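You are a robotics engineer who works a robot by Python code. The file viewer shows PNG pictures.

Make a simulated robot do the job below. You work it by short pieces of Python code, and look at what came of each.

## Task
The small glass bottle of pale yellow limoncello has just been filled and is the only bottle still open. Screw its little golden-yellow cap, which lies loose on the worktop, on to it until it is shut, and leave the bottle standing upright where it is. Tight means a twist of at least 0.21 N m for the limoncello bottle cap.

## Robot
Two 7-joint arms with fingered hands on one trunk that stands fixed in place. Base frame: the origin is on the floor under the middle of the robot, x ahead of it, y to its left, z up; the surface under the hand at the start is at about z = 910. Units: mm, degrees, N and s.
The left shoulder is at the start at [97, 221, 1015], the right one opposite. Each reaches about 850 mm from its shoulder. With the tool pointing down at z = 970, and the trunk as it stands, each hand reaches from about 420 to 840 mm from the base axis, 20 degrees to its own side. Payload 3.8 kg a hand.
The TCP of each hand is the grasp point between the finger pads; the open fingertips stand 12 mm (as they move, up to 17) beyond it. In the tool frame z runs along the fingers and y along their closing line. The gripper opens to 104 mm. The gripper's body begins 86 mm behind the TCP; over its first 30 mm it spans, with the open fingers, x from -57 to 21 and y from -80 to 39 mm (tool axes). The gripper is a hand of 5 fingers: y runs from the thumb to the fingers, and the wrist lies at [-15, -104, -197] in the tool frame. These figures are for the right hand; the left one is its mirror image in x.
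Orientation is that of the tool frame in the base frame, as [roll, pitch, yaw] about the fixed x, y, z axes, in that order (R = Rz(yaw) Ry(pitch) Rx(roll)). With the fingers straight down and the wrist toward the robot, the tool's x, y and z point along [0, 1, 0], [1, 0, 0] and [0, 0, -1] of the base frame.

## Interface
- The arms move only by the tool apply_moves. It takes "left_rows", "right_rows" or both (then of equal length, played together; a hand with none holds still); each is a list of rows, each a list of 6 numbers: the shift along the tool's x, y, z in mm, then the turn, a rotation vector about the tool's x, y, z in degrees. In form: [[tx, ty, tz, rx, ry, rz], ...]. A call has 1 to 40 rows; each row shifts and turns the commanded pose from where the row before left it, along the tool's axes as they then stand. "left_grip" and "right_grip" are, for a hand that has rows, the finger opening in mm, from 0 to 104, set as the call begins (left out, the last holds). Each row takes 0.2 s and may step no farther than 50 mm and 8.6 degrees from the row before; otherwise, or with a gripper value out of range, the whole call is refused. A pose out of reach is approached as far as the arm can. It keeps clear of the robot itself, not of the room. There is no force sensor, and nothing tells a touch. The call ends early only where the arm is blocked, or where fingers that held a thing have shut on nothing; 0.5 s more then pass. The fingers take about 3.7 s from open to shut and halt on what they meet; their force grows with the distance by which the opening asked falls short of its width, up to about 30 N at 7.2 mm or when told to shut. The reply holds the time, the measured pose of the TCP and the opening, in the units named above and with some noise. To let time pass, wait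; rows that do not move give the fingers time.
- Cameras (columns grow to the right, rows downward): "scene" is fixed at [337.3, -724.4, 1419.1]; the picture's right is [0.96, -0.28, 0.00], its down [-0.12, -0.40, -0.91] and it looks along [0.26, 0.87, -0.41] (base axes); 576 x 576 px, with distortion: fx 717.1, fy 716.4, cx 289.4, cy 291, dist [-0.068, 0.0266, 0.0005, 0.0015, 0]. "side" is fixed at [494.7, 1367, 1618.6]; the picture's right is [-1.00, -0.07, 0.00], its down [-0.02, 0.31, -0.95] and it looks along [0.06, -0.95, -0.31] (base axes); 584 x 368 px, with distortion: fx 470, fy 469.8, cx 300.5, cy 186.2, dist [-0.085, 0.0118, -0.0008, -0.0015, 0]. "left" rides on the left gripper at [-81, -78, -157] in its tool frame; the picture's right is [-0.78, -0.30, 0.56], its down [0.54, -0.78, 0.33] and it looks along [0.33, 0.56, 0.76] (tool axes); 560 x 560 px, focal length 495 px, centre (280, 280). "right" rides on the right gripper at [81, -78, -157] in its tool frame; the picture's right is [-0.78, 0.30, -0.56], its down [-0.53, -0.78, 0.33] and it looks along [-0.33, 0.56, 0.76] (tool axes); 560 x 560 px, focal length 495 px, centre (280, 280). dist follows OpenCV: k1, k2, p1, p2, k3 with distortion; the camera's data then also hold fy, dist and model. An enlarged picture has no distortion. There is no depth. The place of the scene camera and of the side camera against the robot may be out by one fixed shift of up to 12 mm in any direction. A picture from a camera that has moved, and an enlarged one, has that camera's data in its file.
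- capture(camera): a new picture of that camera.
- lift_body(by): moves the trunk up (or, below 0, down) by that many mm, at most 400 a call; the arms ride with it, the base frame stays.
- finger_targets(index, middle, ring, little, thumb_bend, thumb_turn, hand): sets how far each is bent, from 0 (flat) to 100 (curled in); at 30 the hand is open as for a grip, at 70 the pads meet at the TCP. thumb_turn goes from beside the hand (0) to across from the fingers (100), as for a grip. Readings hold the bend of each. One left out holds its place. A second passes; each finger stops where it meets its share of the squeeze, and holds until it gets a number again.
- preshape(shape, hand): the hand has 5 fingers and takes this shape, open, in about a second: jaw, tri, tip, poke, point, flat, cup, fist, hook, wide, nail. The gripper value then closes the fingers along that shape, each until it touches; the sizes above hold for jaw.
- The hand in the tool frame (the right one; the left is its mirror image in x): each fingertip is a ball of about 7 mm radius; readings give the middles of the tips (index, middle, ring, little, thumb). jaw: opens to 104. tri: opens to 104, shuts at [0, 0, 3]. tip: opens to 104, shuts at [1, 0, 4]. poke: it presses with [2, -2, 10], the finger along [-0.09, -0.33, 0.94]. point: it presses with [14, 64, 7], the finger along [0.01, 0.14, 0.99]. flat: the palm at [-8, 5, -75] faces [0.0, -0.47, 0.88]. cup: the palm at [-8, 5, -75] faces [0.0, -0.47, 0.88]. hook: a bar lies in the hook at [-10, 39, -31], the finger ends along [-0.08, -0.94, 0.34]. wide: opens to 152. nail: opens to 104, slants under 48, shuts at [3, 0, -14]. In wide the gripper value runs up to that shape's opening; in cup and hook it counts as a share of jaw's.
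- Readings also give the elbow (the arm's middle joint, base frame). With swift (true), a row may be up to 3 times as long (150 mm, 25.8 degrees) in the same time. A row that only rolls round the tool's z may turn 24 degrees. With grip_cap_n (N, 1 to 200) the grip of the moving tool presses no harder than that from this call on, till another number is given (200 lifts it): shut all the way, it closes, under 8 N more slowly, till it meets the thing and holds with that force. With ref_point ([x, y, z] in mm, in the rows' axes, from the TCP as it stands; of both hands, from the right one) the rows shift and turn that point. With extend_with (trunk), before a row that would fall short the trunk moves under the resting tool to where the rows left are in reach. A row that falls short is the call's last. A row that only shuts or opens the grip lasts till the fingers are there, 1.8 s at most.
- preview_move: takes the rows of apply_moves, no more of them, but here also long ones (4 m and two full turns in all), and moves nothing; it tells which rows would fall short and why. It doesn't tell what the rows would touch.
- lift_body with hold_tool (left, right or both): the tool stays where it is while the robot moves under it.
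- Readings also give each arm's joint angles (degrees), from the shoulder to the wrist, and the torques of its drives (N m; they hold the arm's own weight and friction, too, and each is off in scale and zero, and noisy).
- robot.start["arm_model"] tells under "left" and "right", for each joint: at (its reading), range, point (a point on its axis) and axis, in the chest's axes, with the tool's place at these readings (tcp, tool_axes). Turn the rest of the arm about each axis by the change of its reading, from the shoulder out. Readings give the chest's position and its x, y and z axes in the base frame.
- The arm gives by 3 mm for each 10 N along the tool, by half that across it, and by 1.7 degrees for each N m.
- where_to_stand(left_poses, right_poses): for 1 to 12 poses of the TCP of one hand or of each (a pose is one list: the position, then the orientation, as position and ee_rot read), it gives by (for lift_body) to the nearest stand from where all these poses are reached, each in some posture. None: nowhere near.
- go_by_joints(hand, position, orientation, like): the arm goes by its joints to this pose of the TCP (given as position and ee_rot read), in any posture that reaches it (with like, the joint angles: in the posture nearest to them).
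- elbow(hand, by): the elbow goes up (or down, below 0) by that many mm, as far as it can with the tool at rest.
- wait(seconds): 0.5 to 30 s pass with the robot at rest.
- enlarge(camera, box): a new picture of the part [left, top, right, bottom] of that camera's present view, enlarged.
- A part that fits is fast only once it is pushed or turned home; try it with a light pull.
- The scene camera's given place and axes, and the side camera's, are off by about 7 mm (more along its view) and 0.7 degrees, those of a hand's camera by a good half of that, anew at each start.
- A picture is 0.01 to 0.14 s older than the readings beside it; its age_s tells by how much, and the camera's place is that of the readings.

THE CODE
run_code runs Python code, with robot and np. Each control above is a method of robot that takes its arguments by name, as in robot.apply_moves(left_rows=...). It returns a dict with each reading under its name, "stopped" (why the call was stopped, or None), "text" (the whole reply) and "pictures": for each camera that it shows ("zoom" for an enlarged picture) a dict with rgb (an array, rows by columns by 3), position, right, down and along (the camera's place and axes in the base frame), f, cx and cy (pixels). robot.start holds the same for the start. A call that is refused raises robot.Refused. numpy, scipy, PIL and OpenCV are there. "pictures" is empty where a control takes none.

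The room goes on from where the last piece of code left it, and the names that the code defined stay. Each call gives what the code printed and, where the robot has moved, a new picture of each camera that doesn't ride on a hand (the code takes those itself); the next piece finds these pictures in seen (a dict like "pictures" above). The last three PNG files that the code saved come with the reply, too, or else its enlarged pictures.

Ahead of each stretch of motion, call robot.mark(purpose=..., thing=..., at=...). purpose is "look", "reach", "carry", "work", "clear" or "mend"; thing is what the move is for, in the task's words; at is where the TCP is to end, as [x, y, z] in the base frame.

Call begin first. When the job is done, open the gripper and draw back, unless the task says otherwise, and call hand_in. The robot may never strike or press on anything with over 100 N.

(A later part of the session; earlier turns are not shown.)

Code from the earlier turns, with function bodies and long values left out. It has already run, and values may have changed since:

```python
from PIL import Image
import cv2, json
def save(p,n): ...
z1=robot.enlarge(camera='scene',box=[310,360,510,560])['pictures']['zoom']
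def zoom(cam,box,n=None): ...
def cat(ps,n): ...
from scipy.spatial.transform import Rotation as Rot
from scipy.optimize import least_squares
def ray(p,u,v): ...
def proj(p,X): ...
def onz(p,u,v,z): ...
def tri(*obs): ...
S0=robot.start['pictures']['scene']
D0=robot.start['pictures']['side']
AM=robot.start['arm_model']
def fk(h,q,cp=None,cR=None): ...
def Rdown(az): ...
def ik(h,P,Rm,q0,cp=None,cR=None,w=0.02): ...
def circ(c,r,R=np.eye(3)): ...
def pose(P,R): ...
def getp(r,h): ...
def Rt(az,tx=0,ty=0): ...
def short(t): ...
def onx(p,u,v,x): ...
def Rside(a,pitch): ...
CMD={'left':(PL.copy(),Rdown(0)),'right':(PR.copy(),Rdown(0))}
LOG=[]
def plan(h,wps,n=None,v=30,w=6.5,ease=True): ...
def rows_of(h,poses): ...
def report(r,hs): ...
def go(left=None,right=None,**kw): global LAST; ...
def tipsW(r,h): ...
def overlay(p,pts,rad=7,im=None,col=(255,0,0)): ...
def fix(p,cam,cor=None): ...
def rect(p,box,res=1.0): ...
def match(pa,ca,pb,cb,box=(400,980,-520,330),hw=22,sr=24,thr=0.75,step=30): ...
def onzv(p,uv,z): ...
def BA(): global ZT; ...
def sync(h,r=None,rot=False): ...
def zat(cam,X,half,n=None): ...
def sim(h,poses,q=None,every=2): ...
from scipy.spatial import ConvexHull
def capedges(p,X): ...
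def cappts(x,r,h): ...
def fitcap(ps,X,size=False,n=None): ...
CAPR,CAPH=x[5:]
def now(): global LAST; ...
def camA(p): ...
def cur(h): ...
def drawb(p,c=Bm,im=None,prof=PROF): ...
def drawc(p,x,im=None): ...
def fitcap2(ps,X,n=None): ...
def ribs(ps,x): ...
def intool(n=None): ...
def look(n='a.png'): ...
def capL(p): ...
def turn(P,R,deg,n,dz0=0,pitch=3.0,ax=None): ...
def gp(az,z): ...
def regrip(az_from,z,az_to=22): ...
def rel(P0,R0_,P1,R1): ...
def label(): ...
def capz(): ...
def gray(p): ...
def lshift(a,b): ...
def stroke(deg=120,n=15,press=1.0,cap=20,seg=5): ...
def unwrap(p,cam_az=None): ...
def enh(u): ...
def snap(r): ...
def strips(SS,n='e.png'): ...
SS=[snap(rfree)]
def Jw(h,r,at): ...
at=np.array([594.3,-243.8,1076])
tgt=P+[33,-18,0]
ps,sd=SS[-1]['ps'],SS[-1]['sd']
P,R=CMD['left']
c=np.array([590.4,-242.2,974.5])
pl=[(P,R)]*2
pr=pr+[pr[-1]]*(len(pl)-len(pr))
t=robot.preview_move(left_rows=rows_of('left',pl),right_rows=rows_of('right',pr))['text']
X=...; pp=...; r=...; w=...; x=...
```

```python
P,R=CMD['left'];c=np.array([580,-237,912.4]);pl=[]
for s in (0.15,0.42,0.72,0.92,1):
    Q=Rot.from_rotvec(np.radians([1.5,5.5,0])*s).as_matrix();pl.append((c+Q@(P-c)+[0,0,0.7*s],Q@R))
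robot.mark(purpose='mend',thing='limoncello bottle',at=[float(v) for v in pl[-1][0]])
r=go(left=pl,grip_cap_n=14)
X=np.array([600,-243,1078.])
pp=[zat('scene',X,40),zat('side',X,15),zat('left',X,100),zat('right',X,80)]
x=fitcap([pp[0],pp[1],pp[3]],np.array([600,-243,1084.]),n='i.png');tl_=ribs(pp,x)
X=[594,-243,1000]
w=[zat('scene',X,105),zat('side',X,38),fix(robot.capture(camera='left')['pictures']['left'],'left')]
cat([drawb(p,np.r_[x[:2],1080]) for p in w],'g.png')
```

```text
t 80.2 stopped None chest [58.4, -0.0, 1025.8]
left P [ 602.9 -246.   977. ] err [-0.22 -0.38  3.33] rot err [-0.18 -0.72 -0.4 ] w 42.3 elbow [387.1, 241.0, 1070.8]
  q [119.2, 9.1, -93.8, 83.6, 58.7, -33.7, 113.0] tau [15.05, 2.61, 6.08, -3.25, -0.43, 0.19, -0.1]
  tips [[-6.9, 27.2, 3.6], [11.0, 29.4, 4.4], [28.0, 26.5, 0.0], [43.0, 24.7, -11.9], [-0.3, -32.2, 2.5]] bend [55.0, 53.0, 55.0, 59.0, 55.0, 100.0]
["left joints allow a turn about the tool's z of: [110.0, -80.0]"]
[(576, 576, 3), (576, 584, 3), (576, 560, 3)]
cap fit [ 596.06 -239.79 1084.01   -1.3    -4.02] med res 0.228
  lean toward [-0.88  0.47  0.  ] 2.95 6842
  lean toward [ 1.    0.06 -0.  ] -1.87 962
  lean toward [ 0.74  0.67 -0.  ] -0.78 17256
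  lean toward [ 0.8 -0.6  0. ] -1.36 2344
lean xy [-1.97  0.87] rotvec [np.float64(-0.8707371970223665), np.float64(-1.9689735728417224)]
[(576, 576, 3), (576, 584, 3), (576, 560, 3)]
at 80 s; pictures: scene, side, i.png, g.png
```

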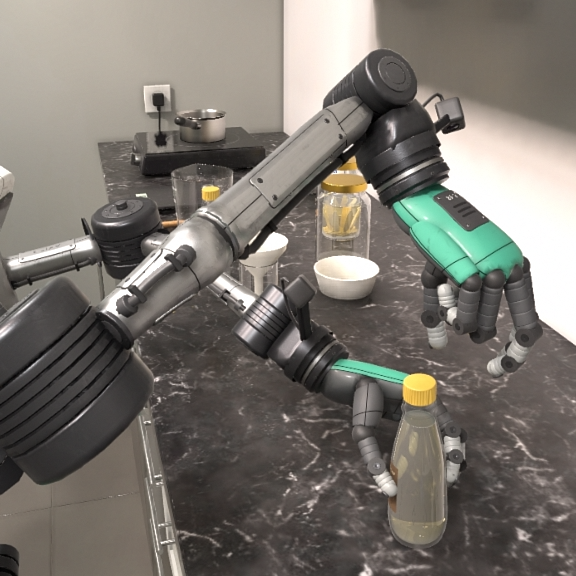

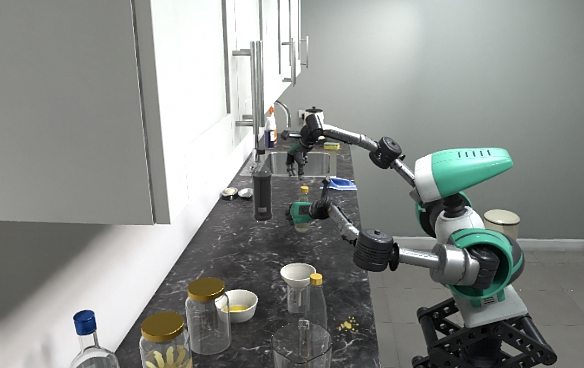

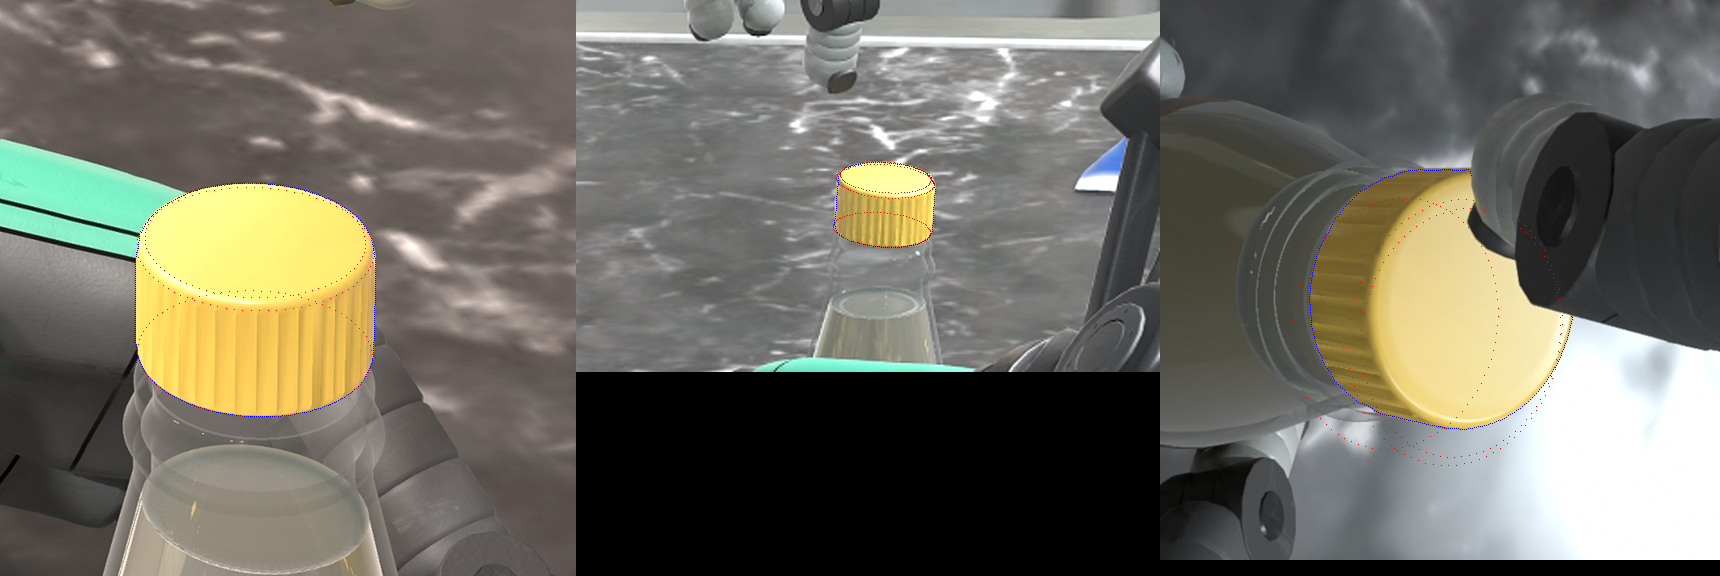

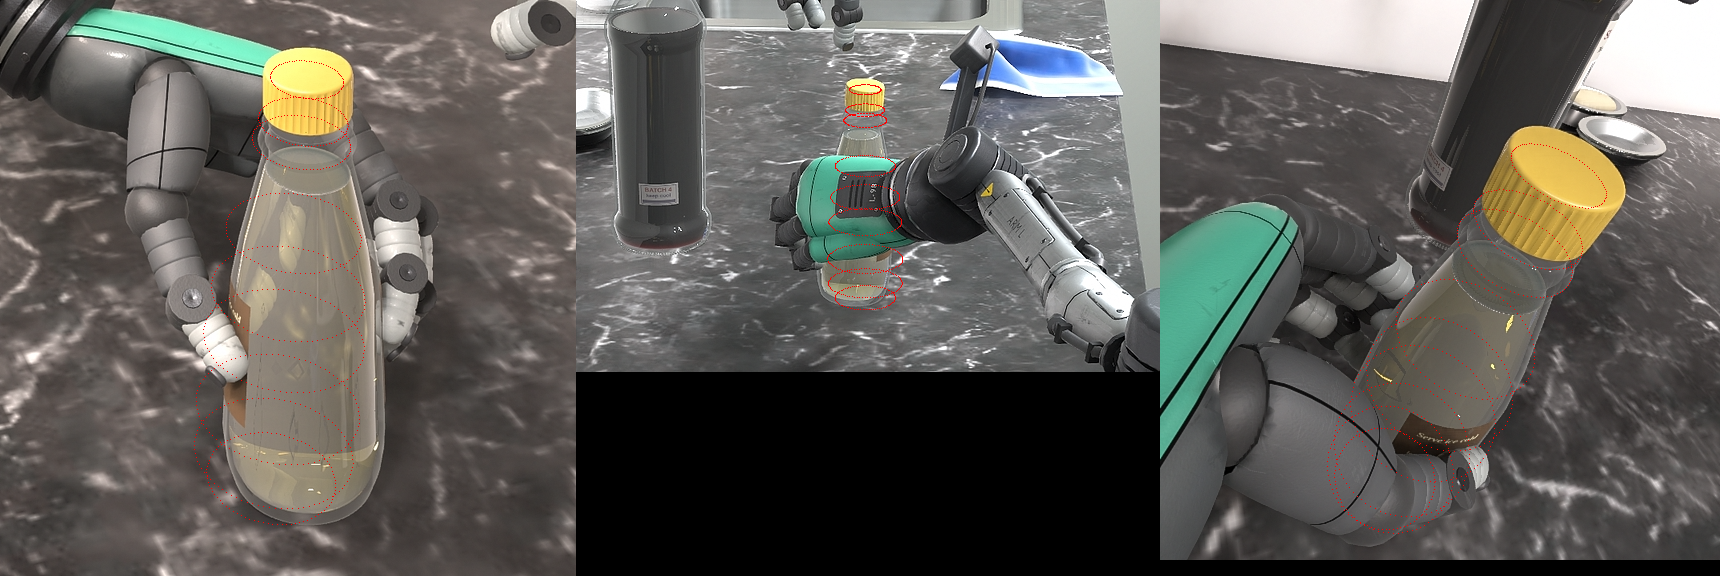

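```python
def unwrap2(p,x0,tilt,a0,span=80):
    x0=np.array(x0,float);E=capedges(p,x0-[0,0,6]);E=E[(E[:,1]<557)&(E[:,0]<557)&(E[:,0]>2)]
    def res(v):
        x=np.r_[v,tilt];k=((x[:3]-p['position'])@p['along'])/p['f']
        eq=ConvexHull(proj(p,cappts(x,CAPR,CAPH))).equations
        return np.r_[(E@eq[:,:2].T+eq[:,2]).max(1)*k,0.3*(v-x0)]
    v=least_squares(res,x0,loss='soft_l1',f_scale=.3).x;v=least_squares(res,v,loss='cauchy',f_scale=.2).x
    Q=Rot.from_rotvec(np.radians([tilt[0],tilt[1],0])).as_matrix()
    a=np.radians(a0+np.arange(-span,span,0.125));z=np.linspace(-2,-15,70)
    A,Z=np.meshgrid(a,z);W=v+np.c_[CAPR*np.cos(A.ravel()),CAPR*np.sin(A.ravel()),Z.ravel()]@Q.T
    uv=proj(p,W).astype(np.float32)
    return cv2.remap(np.asarray(p['rgb']).astype(np.uint8),uv[:,0].reshape(A.shape),uv[:,1].reshape(A.shape),cv2.INTER_LINEAR,borderMode=cv2.BORDER_REPLICATE)
rows=[]
for k,pn,a0 in ((2,pp[2],110),(1,pp[0],-118)):
    for s in (SS[0],SS[3],SS[4]): rows.append(enh(unwrap2(s['ps'][k],[594,-243.5,1083],[0,0],a0)))
    rows.append(enh(unwrap2(pn,x[:3],tl_,a0)));rows.append(np.zeros((10,1280),np.uint8))
Image.fromarray(np.vstack([np.pad(a,((0,5),(0,0))) for a in rows])).save('e.png')
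labn=fix(zoom('left',[220,380,380,540]),'left');scn=zat('scene',[600,-243,950],55)
cat([SS[0]['lab'],SS[4]['lab'],labn],'f.png');cat([z1,scn],'g.png')
```

```text
[(560, 560, 3), (560, 560, 3), (560, 560, 3)]
[(576, 576, 3), (576, 576, 3)]
at 80 s; pictures: e.png, f.png, g.png
```

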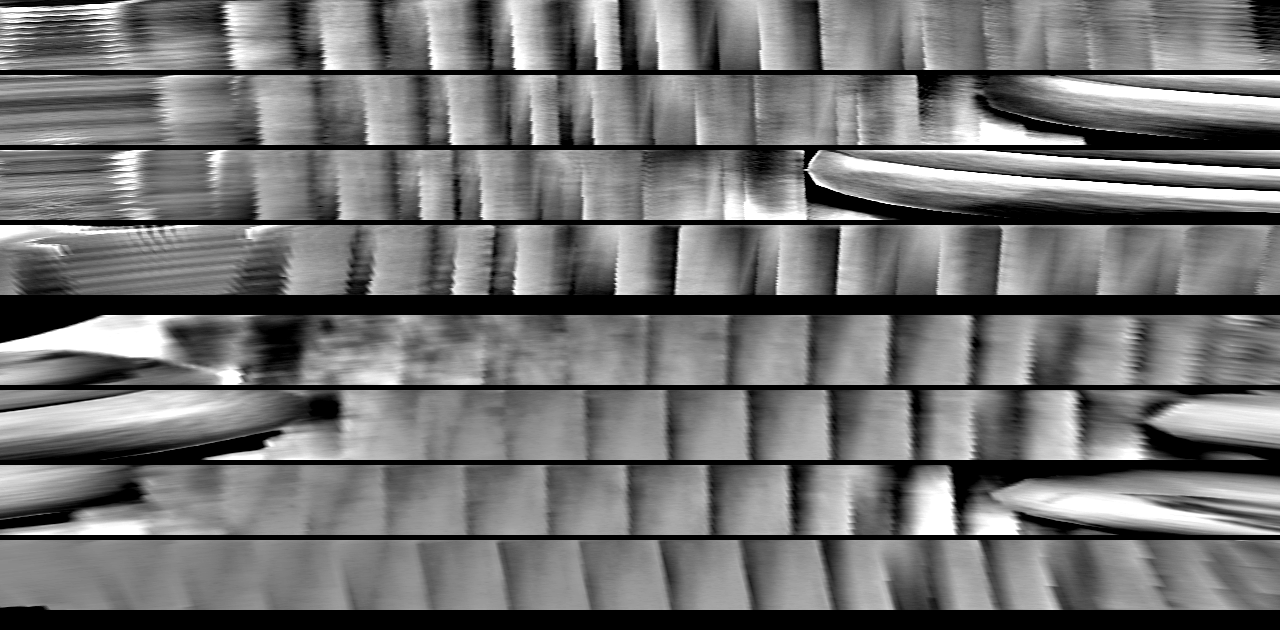

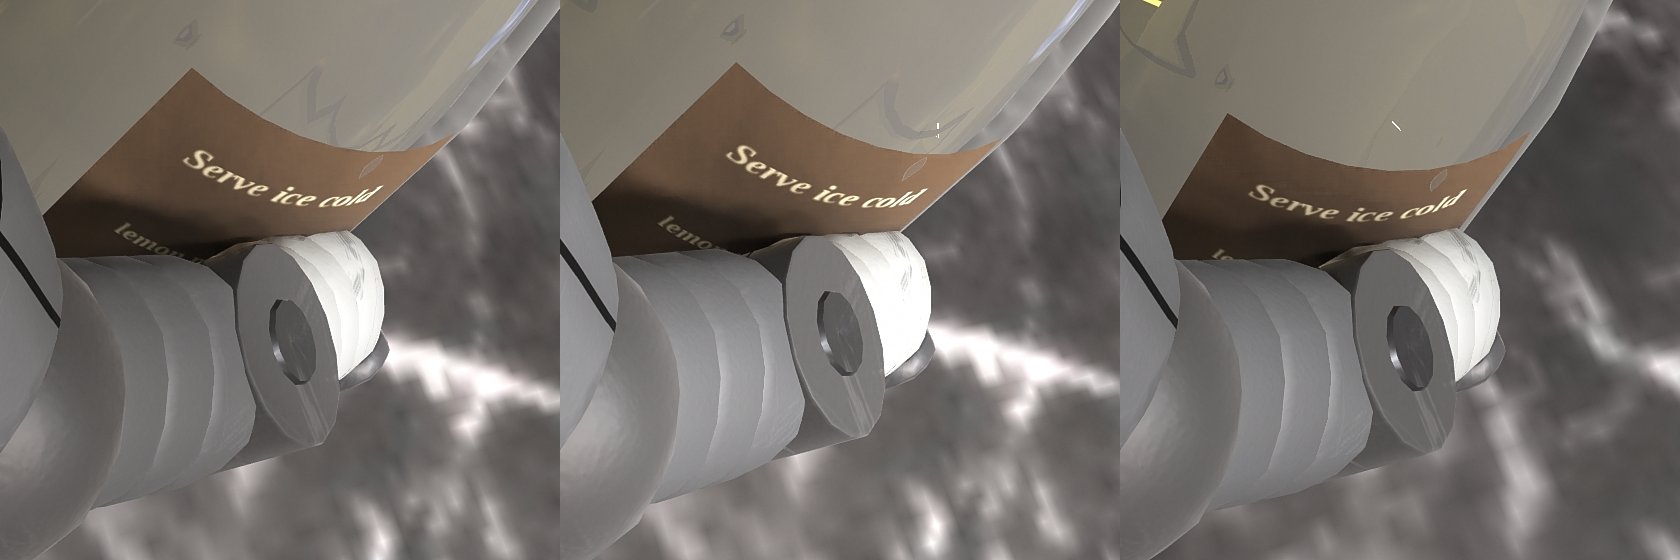

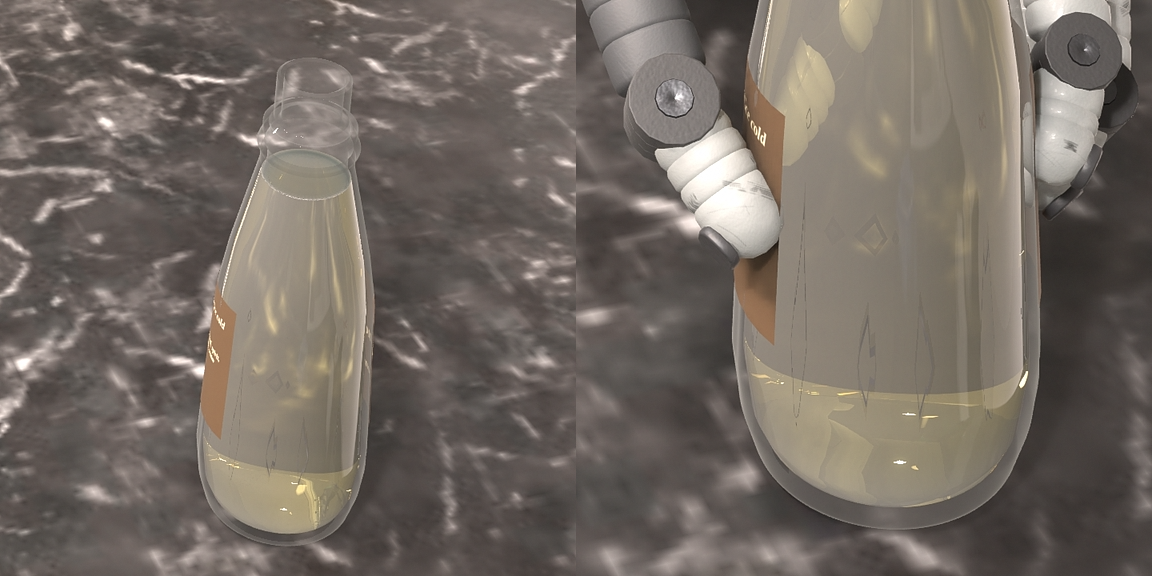

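```python
def regress(h,r):
    q=np.array(r[h+'_joint angles']);cp=np.array(r['chest position']);cR=np.array(r['chest axes']).T
    m=AM[h];R=np.eye(3);t=np.zeros(3);ax=[];Rs=[]
    for i in range(7):
        a=np.array(m['axis'][i]);a=a/np.linalg.norm(a);ax.append(cR@R@a)
        R=R@cv2.Rodrigues(a*np.radians(q[i]-m['at'][i]))[0];Rs.append(cR@R)
    Y=np.zeros((7,28))
    for j in range(7):
        for i in range(j,7): Y[j,3*i:3*i+3]=np.cross([0,0,1.],ax[j])@Rs[i]
        Y[j,21+j]=1
    return Y
free=[robot.start]+[l for l in LOG if 15<l['clock']<42 or (l['clock']>42 and l['right_gripper_width']>36) or l['clock']>76]
sig=np.array([.4,.4,.3,.3,.07,.07,.02])
Y=np.vstack([regress('right',l)/sig[:,None] for l in free]);b=np.concatenate([np.array(l['right_joint torques'])/sig for l in free])
th_=np.linalg.solve(Y.T@Y+np.diag(np.r_[np.full(21,1/25.),1/(2*sig)**2]),Y.T@b)
resid=np.array([np.array(l['right_joint torques'])-regress('right',l)@th_ for l in free]);print('free resid sd',resid.std(0))
for l in LOG:
    if 42<l['clock']<76 and l['right_gripper_width']<30:
        dt=np.array(l['right_joint torques'])-regress('right',l)@th_
        J=Jw('right',l,at)/sig[:,None];Cv=np.linalg.inv(J.T@J+np.diag(1/np.array([6,6,8,.05,.05,.5])**2))
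        wv=Cv@J.T@(dt/sig);print(l['clock'],'dtau',dt,'F,M',wv,'sd Mz',np.sqrt(Cv[5,5]).round(3))
```

```text
free resid sd [0.24 0.23 0.08 0.12 0.04 0.05 0.02]
42.6 dtau [ 0.33 -0.15  0.05 -0.44 -0.02 -0.04 -0.02] F,M [ 0.13 -0.21  0.43  0.01  0.01  0.03] sd Mz 0.04
43.7 dtau [-2.05 -0.52 -1.7   0.17  0.26  0.56 -0.06] F,M [-0.73  0.56 -4.26  0.01  0.01  0.04] sd Mz 0.04
47.1 dtau [-1.92 -0.76 -0.5   0.76  0.47 -0.04 -0.04] F,M [-0.38  0.57 -3.58 -0.02  0.   -0.05] sd Mz 0.041
52.0 dtau [ 0.6   0.32  0.61 -0.2   0.07  0.01 -0.01] F,M [-0.84 -0.33  1.38  0.01  0.    0.02] sd Mz 0.038
55.5 dtau [-1.04 -1.05  0.48  0.37  0.4   0.4  -0.13] F,M [-2.22  1.04 -0.97 -0.03  0.01  0.02] sd Mz 0.039
60.4 dtau [ 0.32  0.46  0.3  -0.4  -0.    0.02 -0.01] F,M [-0.44 -0.53  0.87  0.02  0.01  0.01] sd Mz 0.038
61.9 dtau [-0.43  0.36 -0.38 -0.17  0.17  0.41 -0.09] F,M [-1.51 -0.88 -0.86  0.01  0.01  0.03] sd Mz 0.037
63.4 dtau [-0.9  -0.53 -0.23  0.21  0.63  0.48 -0.06] F,M [-2.79  0.74 -1.71  0.    0.01 -0.08] sd Mz 0.038
64.8 dtau [-0.44 -0.18  0.26  0.82  0.7   0.44 -0.01] F,M [-2.63  1.78 -1.64  0.01 -0.   -0.15] sd Mz 0.039
69.8 dtau [ 0.22  0.82  0.35 -0.03 -0.12 -0.05 -0.02] F,M [ 0.08 -0.61  0.78  0.01 -0.01  0.01] sd Mz 0.037
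70.9 dtau [ 0.65 -0.16  0.35 -0.48  0.16  0.22  0.12] F,M [-1.69  0.1   1.07  0.01  0.01 -0.15] sd Mz 0.037
71.8 dtau [ 1.17 -0.45  0.68 -0.34  0.38  0.33  0.17] F,M [-3.03  0.94  1.75  0.01  0.01 -0.24] sd Mz 0.037
72.7 dtau [ 0.43 -0.4   0.48 -0.53  0.25  0.45  0.24] F,M [-2.39  0.73  1.03  0.01  0.01 -0.36] sd Mz 0.037
74.6 dtau [-1.61 -0.88 -0.41  2.31  1.66  1.34 -0.42] F,M [-8.36  1.72 -3.96 -0.02 -0.    0.07] sd Mz 0.037
at 80 s; pictures: none, as the robot has not moved
```

```python
P,R=CMD['left'];OUT=P+[2,125,55]
robot.mark(purpose='clear',thing='limoncello bottle',at=[float(v) for v in OUT])
r=go(left=[(P,R)],left_grip=92)
X=np.array([603,-243,1078.])
pp=[zat('scene',X,40),zat('side',X,15),zat('left',X,100),zat('right',X,80)]
x=fitcap([pp[0],pp[1],pp[3]],np.array([603,-243,1084.]));tl_=ribs(pp,x);print(tipsW(r,'left')-np.r_[x[:2],0])
X=[600,-243,1000]
w=[zat('scene',X,105),zat('side',X,38),fix(robot.capture(camera='left')['pictures']['left'],'left')]
cat([drawb(p,np.r_[x[:2],1080]) for p in w],'g.png')
```

```text
t 81.7 stopped None chest [58.6, -0.0, 1025.8]
left P [ 603.  -246.1  976.5] err [-0.12 -0.48  2.83] rot err [-0.11 -0.96 -0.47] w 93.9 elbow [387.0, 236.5, 1067.5]
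  q [119.2, 9.1, -93.8, 83.7, 58.4, -33.6, 113.1] tau [15.97, 2.99, 6.97, -3.53, -0.32, 0.57, 0.01]
  tips [[-5.6, 52.8, 4.1], [10.6, 52.8, 3.1], [28.2, 54.9, -0.6], [42.4, 53.2, -17.2], [0.7, -54.0, 3.6]] bend [34.0, 35.0, 35.0, 35.0, 33.0, 98.0]
["left joints allow a turn about the tool's z of: [110.0, -80.0]"]
cap fit [ 606.4  -244.09 1083.08    0.39   -0.37] med res 0.219
  lean toward [-0.87  0.49  0.  ] -0.84 6856
  lean toward [ 1.    0.07 -0.  ] 1.37 989
  lean toward [ 0.71  0.7  -0.  ] 0.58 17092
  lean toward [ 0.86 -0.52  0.  ] 0.81 2008
lean xy [ 1.07 -0.01] rotvec [np.float64(0.007028855812611382), np.float64(1.0686492419502391)]
[[ 48.67 -11.69 982.02]
 [ 50.06  -1.7  969.31]
 [ 53.69  11.18 957.11]
 [ 53.42  32.97 954.8 ]
 [-57.19  -1.37 970.54]]
[(576, 576, 3), (576, 584, 3), (576, 560, 3)]
at 82 s; pictures: scene, side, g.png
```

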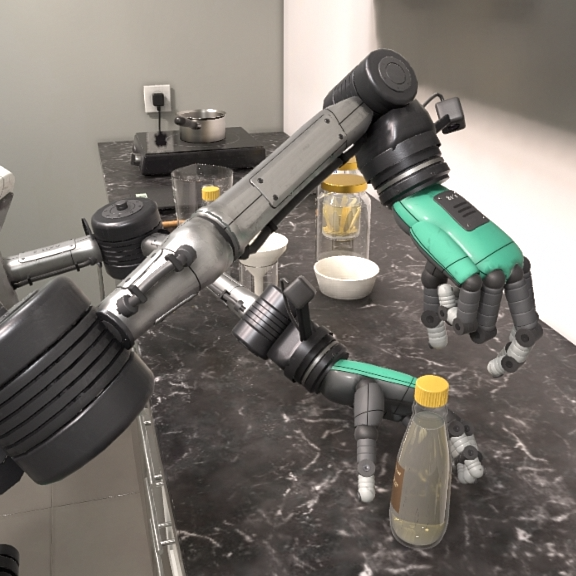

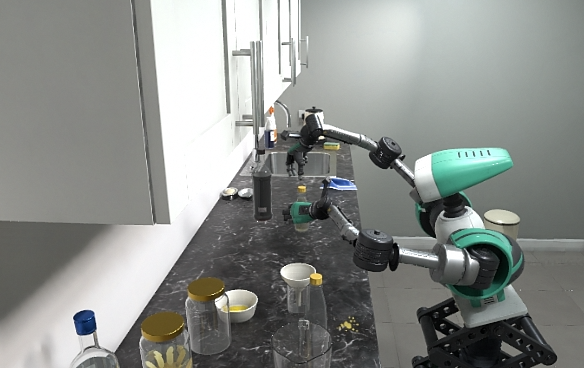

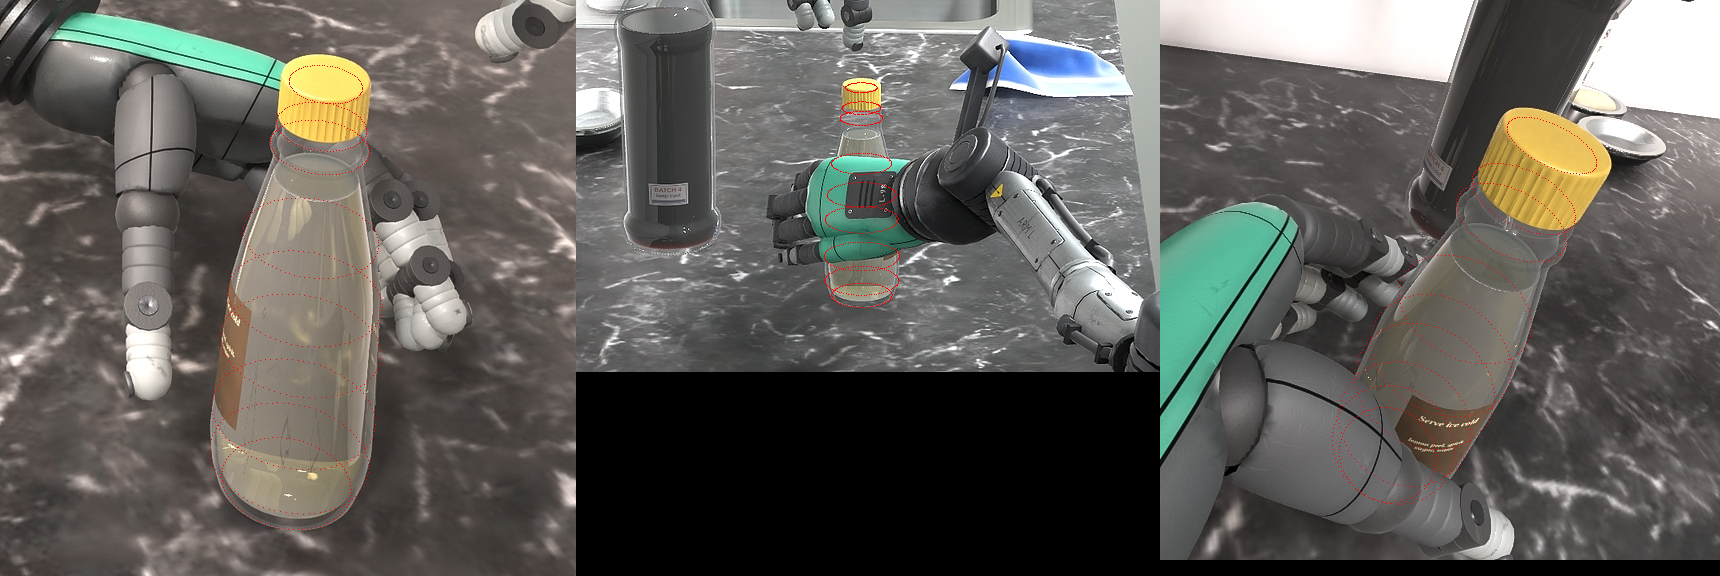

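```python
P,R=CMD['left'];pl=plan('left',[(P+[5,55,16],R),(P+[2,135,55],R)],n=8)
P2,R2=CMD['right'];pr=plan('right',[(P2+[-8,-16,30],R2),([545,-350,1185],Rdown(-35))],n=8)
t=robot.preview_move(left_rows=rows_of('left',pl),right_rows=rows_of('right',pr))['text'];print(t)
if 'every row' in t:
    robot.mark(purpose='clear',thing='limoncello bottle',at=[float(v) for v in pl[-1][0]])
    r=go(left=pl,right=pr,right_grip=85)
    zf=zoom('scene',[310,360,510,560]);zd=zoom('side',[275,173,335,243])
    cat([z1,zf,zd],'g.png')
    cat([S0,robot.capture(camera='scene')['pictures']['scene']],'h.png');cat([D0,robot.capture(camera='side')['pictures']['side']],'i.png')
```

```text
every row is in reach
left fingertips at the last pose, as now bent (base frame): [[658.0, -120.0, 1037.0], [659.0, -111.0, 1023.0], [662.0, -98.0, 1012.0], [662.0, -75.0, 1009.0], [552.0, -110.0, 1026.0]]
right fingertips at the last pose, as now bent (base frame): [[574.0, -360.0, 1179.0], [565.0, -375.0, 1179.0], [526.0, -367.0, 1238.0], [519.0, -376.0, 1245.0], [521.0, -334.0, 1179.0]]
t 84.4 stopped None chest [58.5, -0.1, 1027.3]
left P [ 606.5 -109.  1033.3] err [1.38 1.62 4.63] rot err [-0.11 -0.96 -0.47] w 93.8 elbow [348.1, 354.8, 1090.9]
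  q [124.8, 32.6, -92.3, 98.3, 77.5, -33.5, 95.2] tau [14.71, 1.46, 7.54, -3.67, -0.14, 0.87, -0.04]
  tips [[-5.6, 52.8, 4.1], [10.6, 52.8, 3.1], [28.2, 54.9, -0.6], [42.4, 53.2, -17.2], [0.7, -54.0, 3.6]] bend [35.0, 35.0, 35.0, 35.0, 33.0, 98.0]
right P [ 546.4 -350.5 1183.7] err [ 1.4 -0.5 -1.3] rot err [0.09 0.3  0.2 ] w 86.2 elbow [224.9, -424.7, 1179.2]
  q [161.4, 50.5, -101.7, 78.7, -95.8, 106.9, -127.5] tau [10.77, -5.94, 5.09, -2.56, -0.63, -0.37, 0.02]
  tips [[8.7, 49.6, 4.0], [-8.6, 49.7, 4.0], [-25.3, -6.9, -55.0], [-35.8, -8.1, -61.8], [-0.8, -51.1, 3.2]] bend [37.0, 37.0, 95.0, 96.0, 37.0, 98.0]
["left joints allow a turn about the tool's z of: [20.0, -110.0]", "right joints allow a turn about the tool's z of: [40.0, -40.0]"]
[(576, 576, 3), (576, 576, 3), (576, 584, 3)]
[(576, 576, 3), (576, 576, 3)]
[(368, 584, 3), (368, 584, 3)]
at 84 s; pictures: scene, side, g.png, h.png, i.png
```

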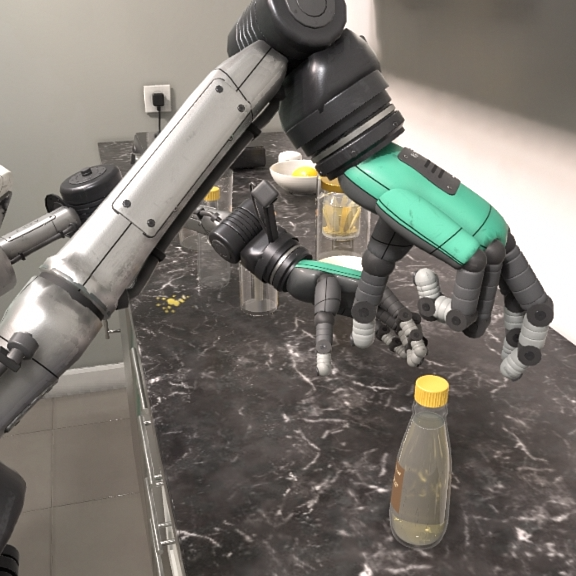

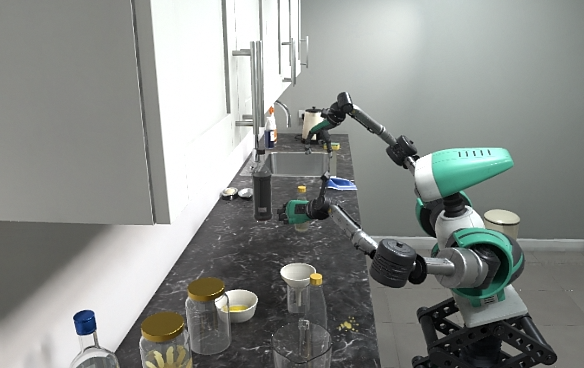

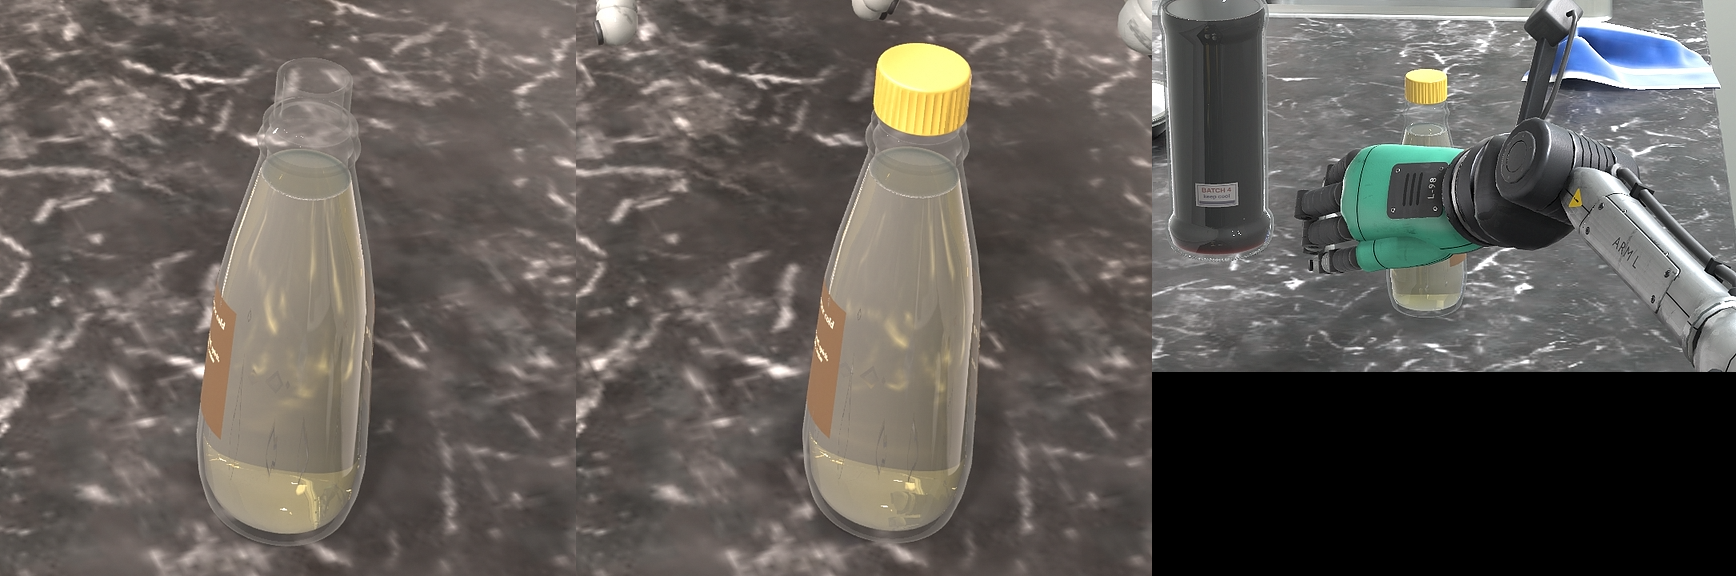

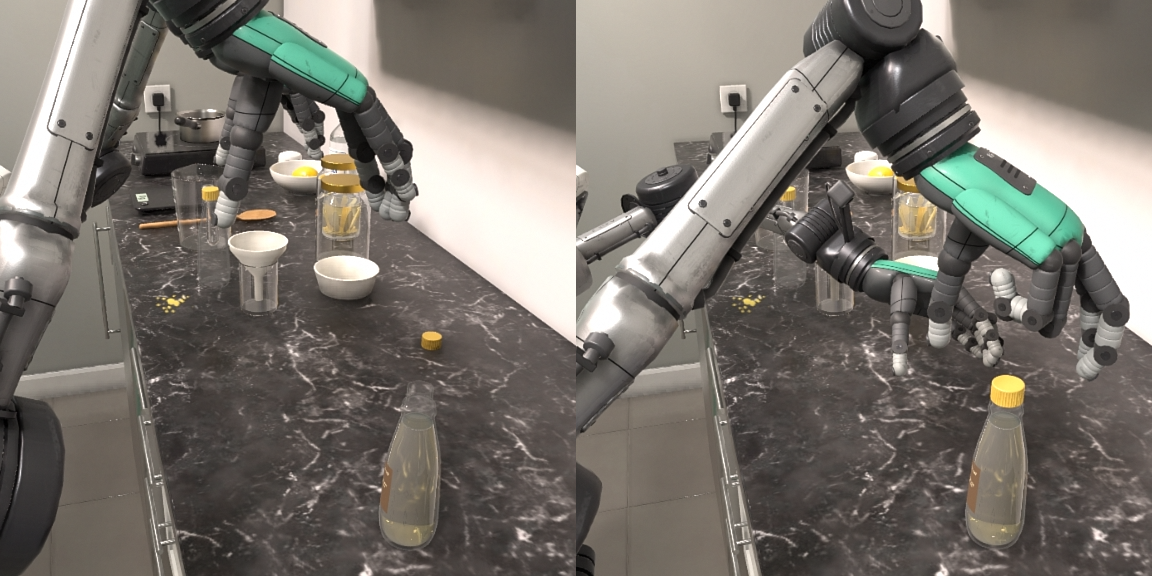

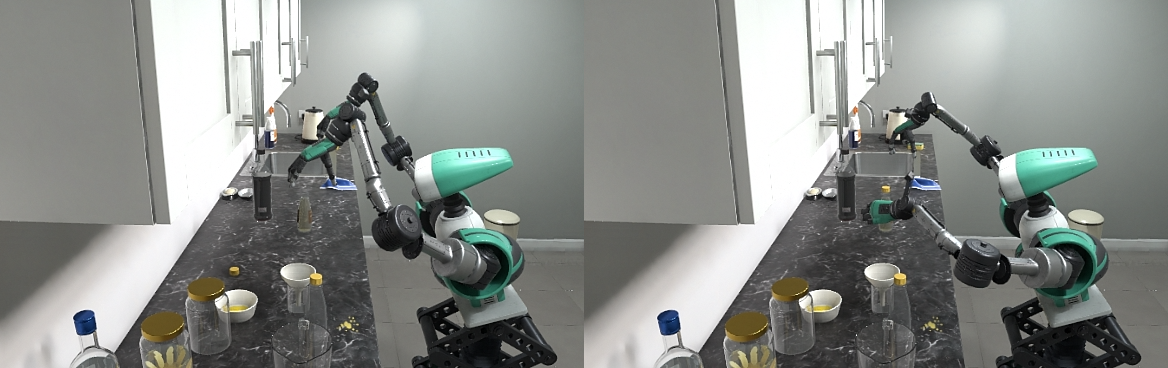

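Request:
hand_in()

```text
Handed in.
```

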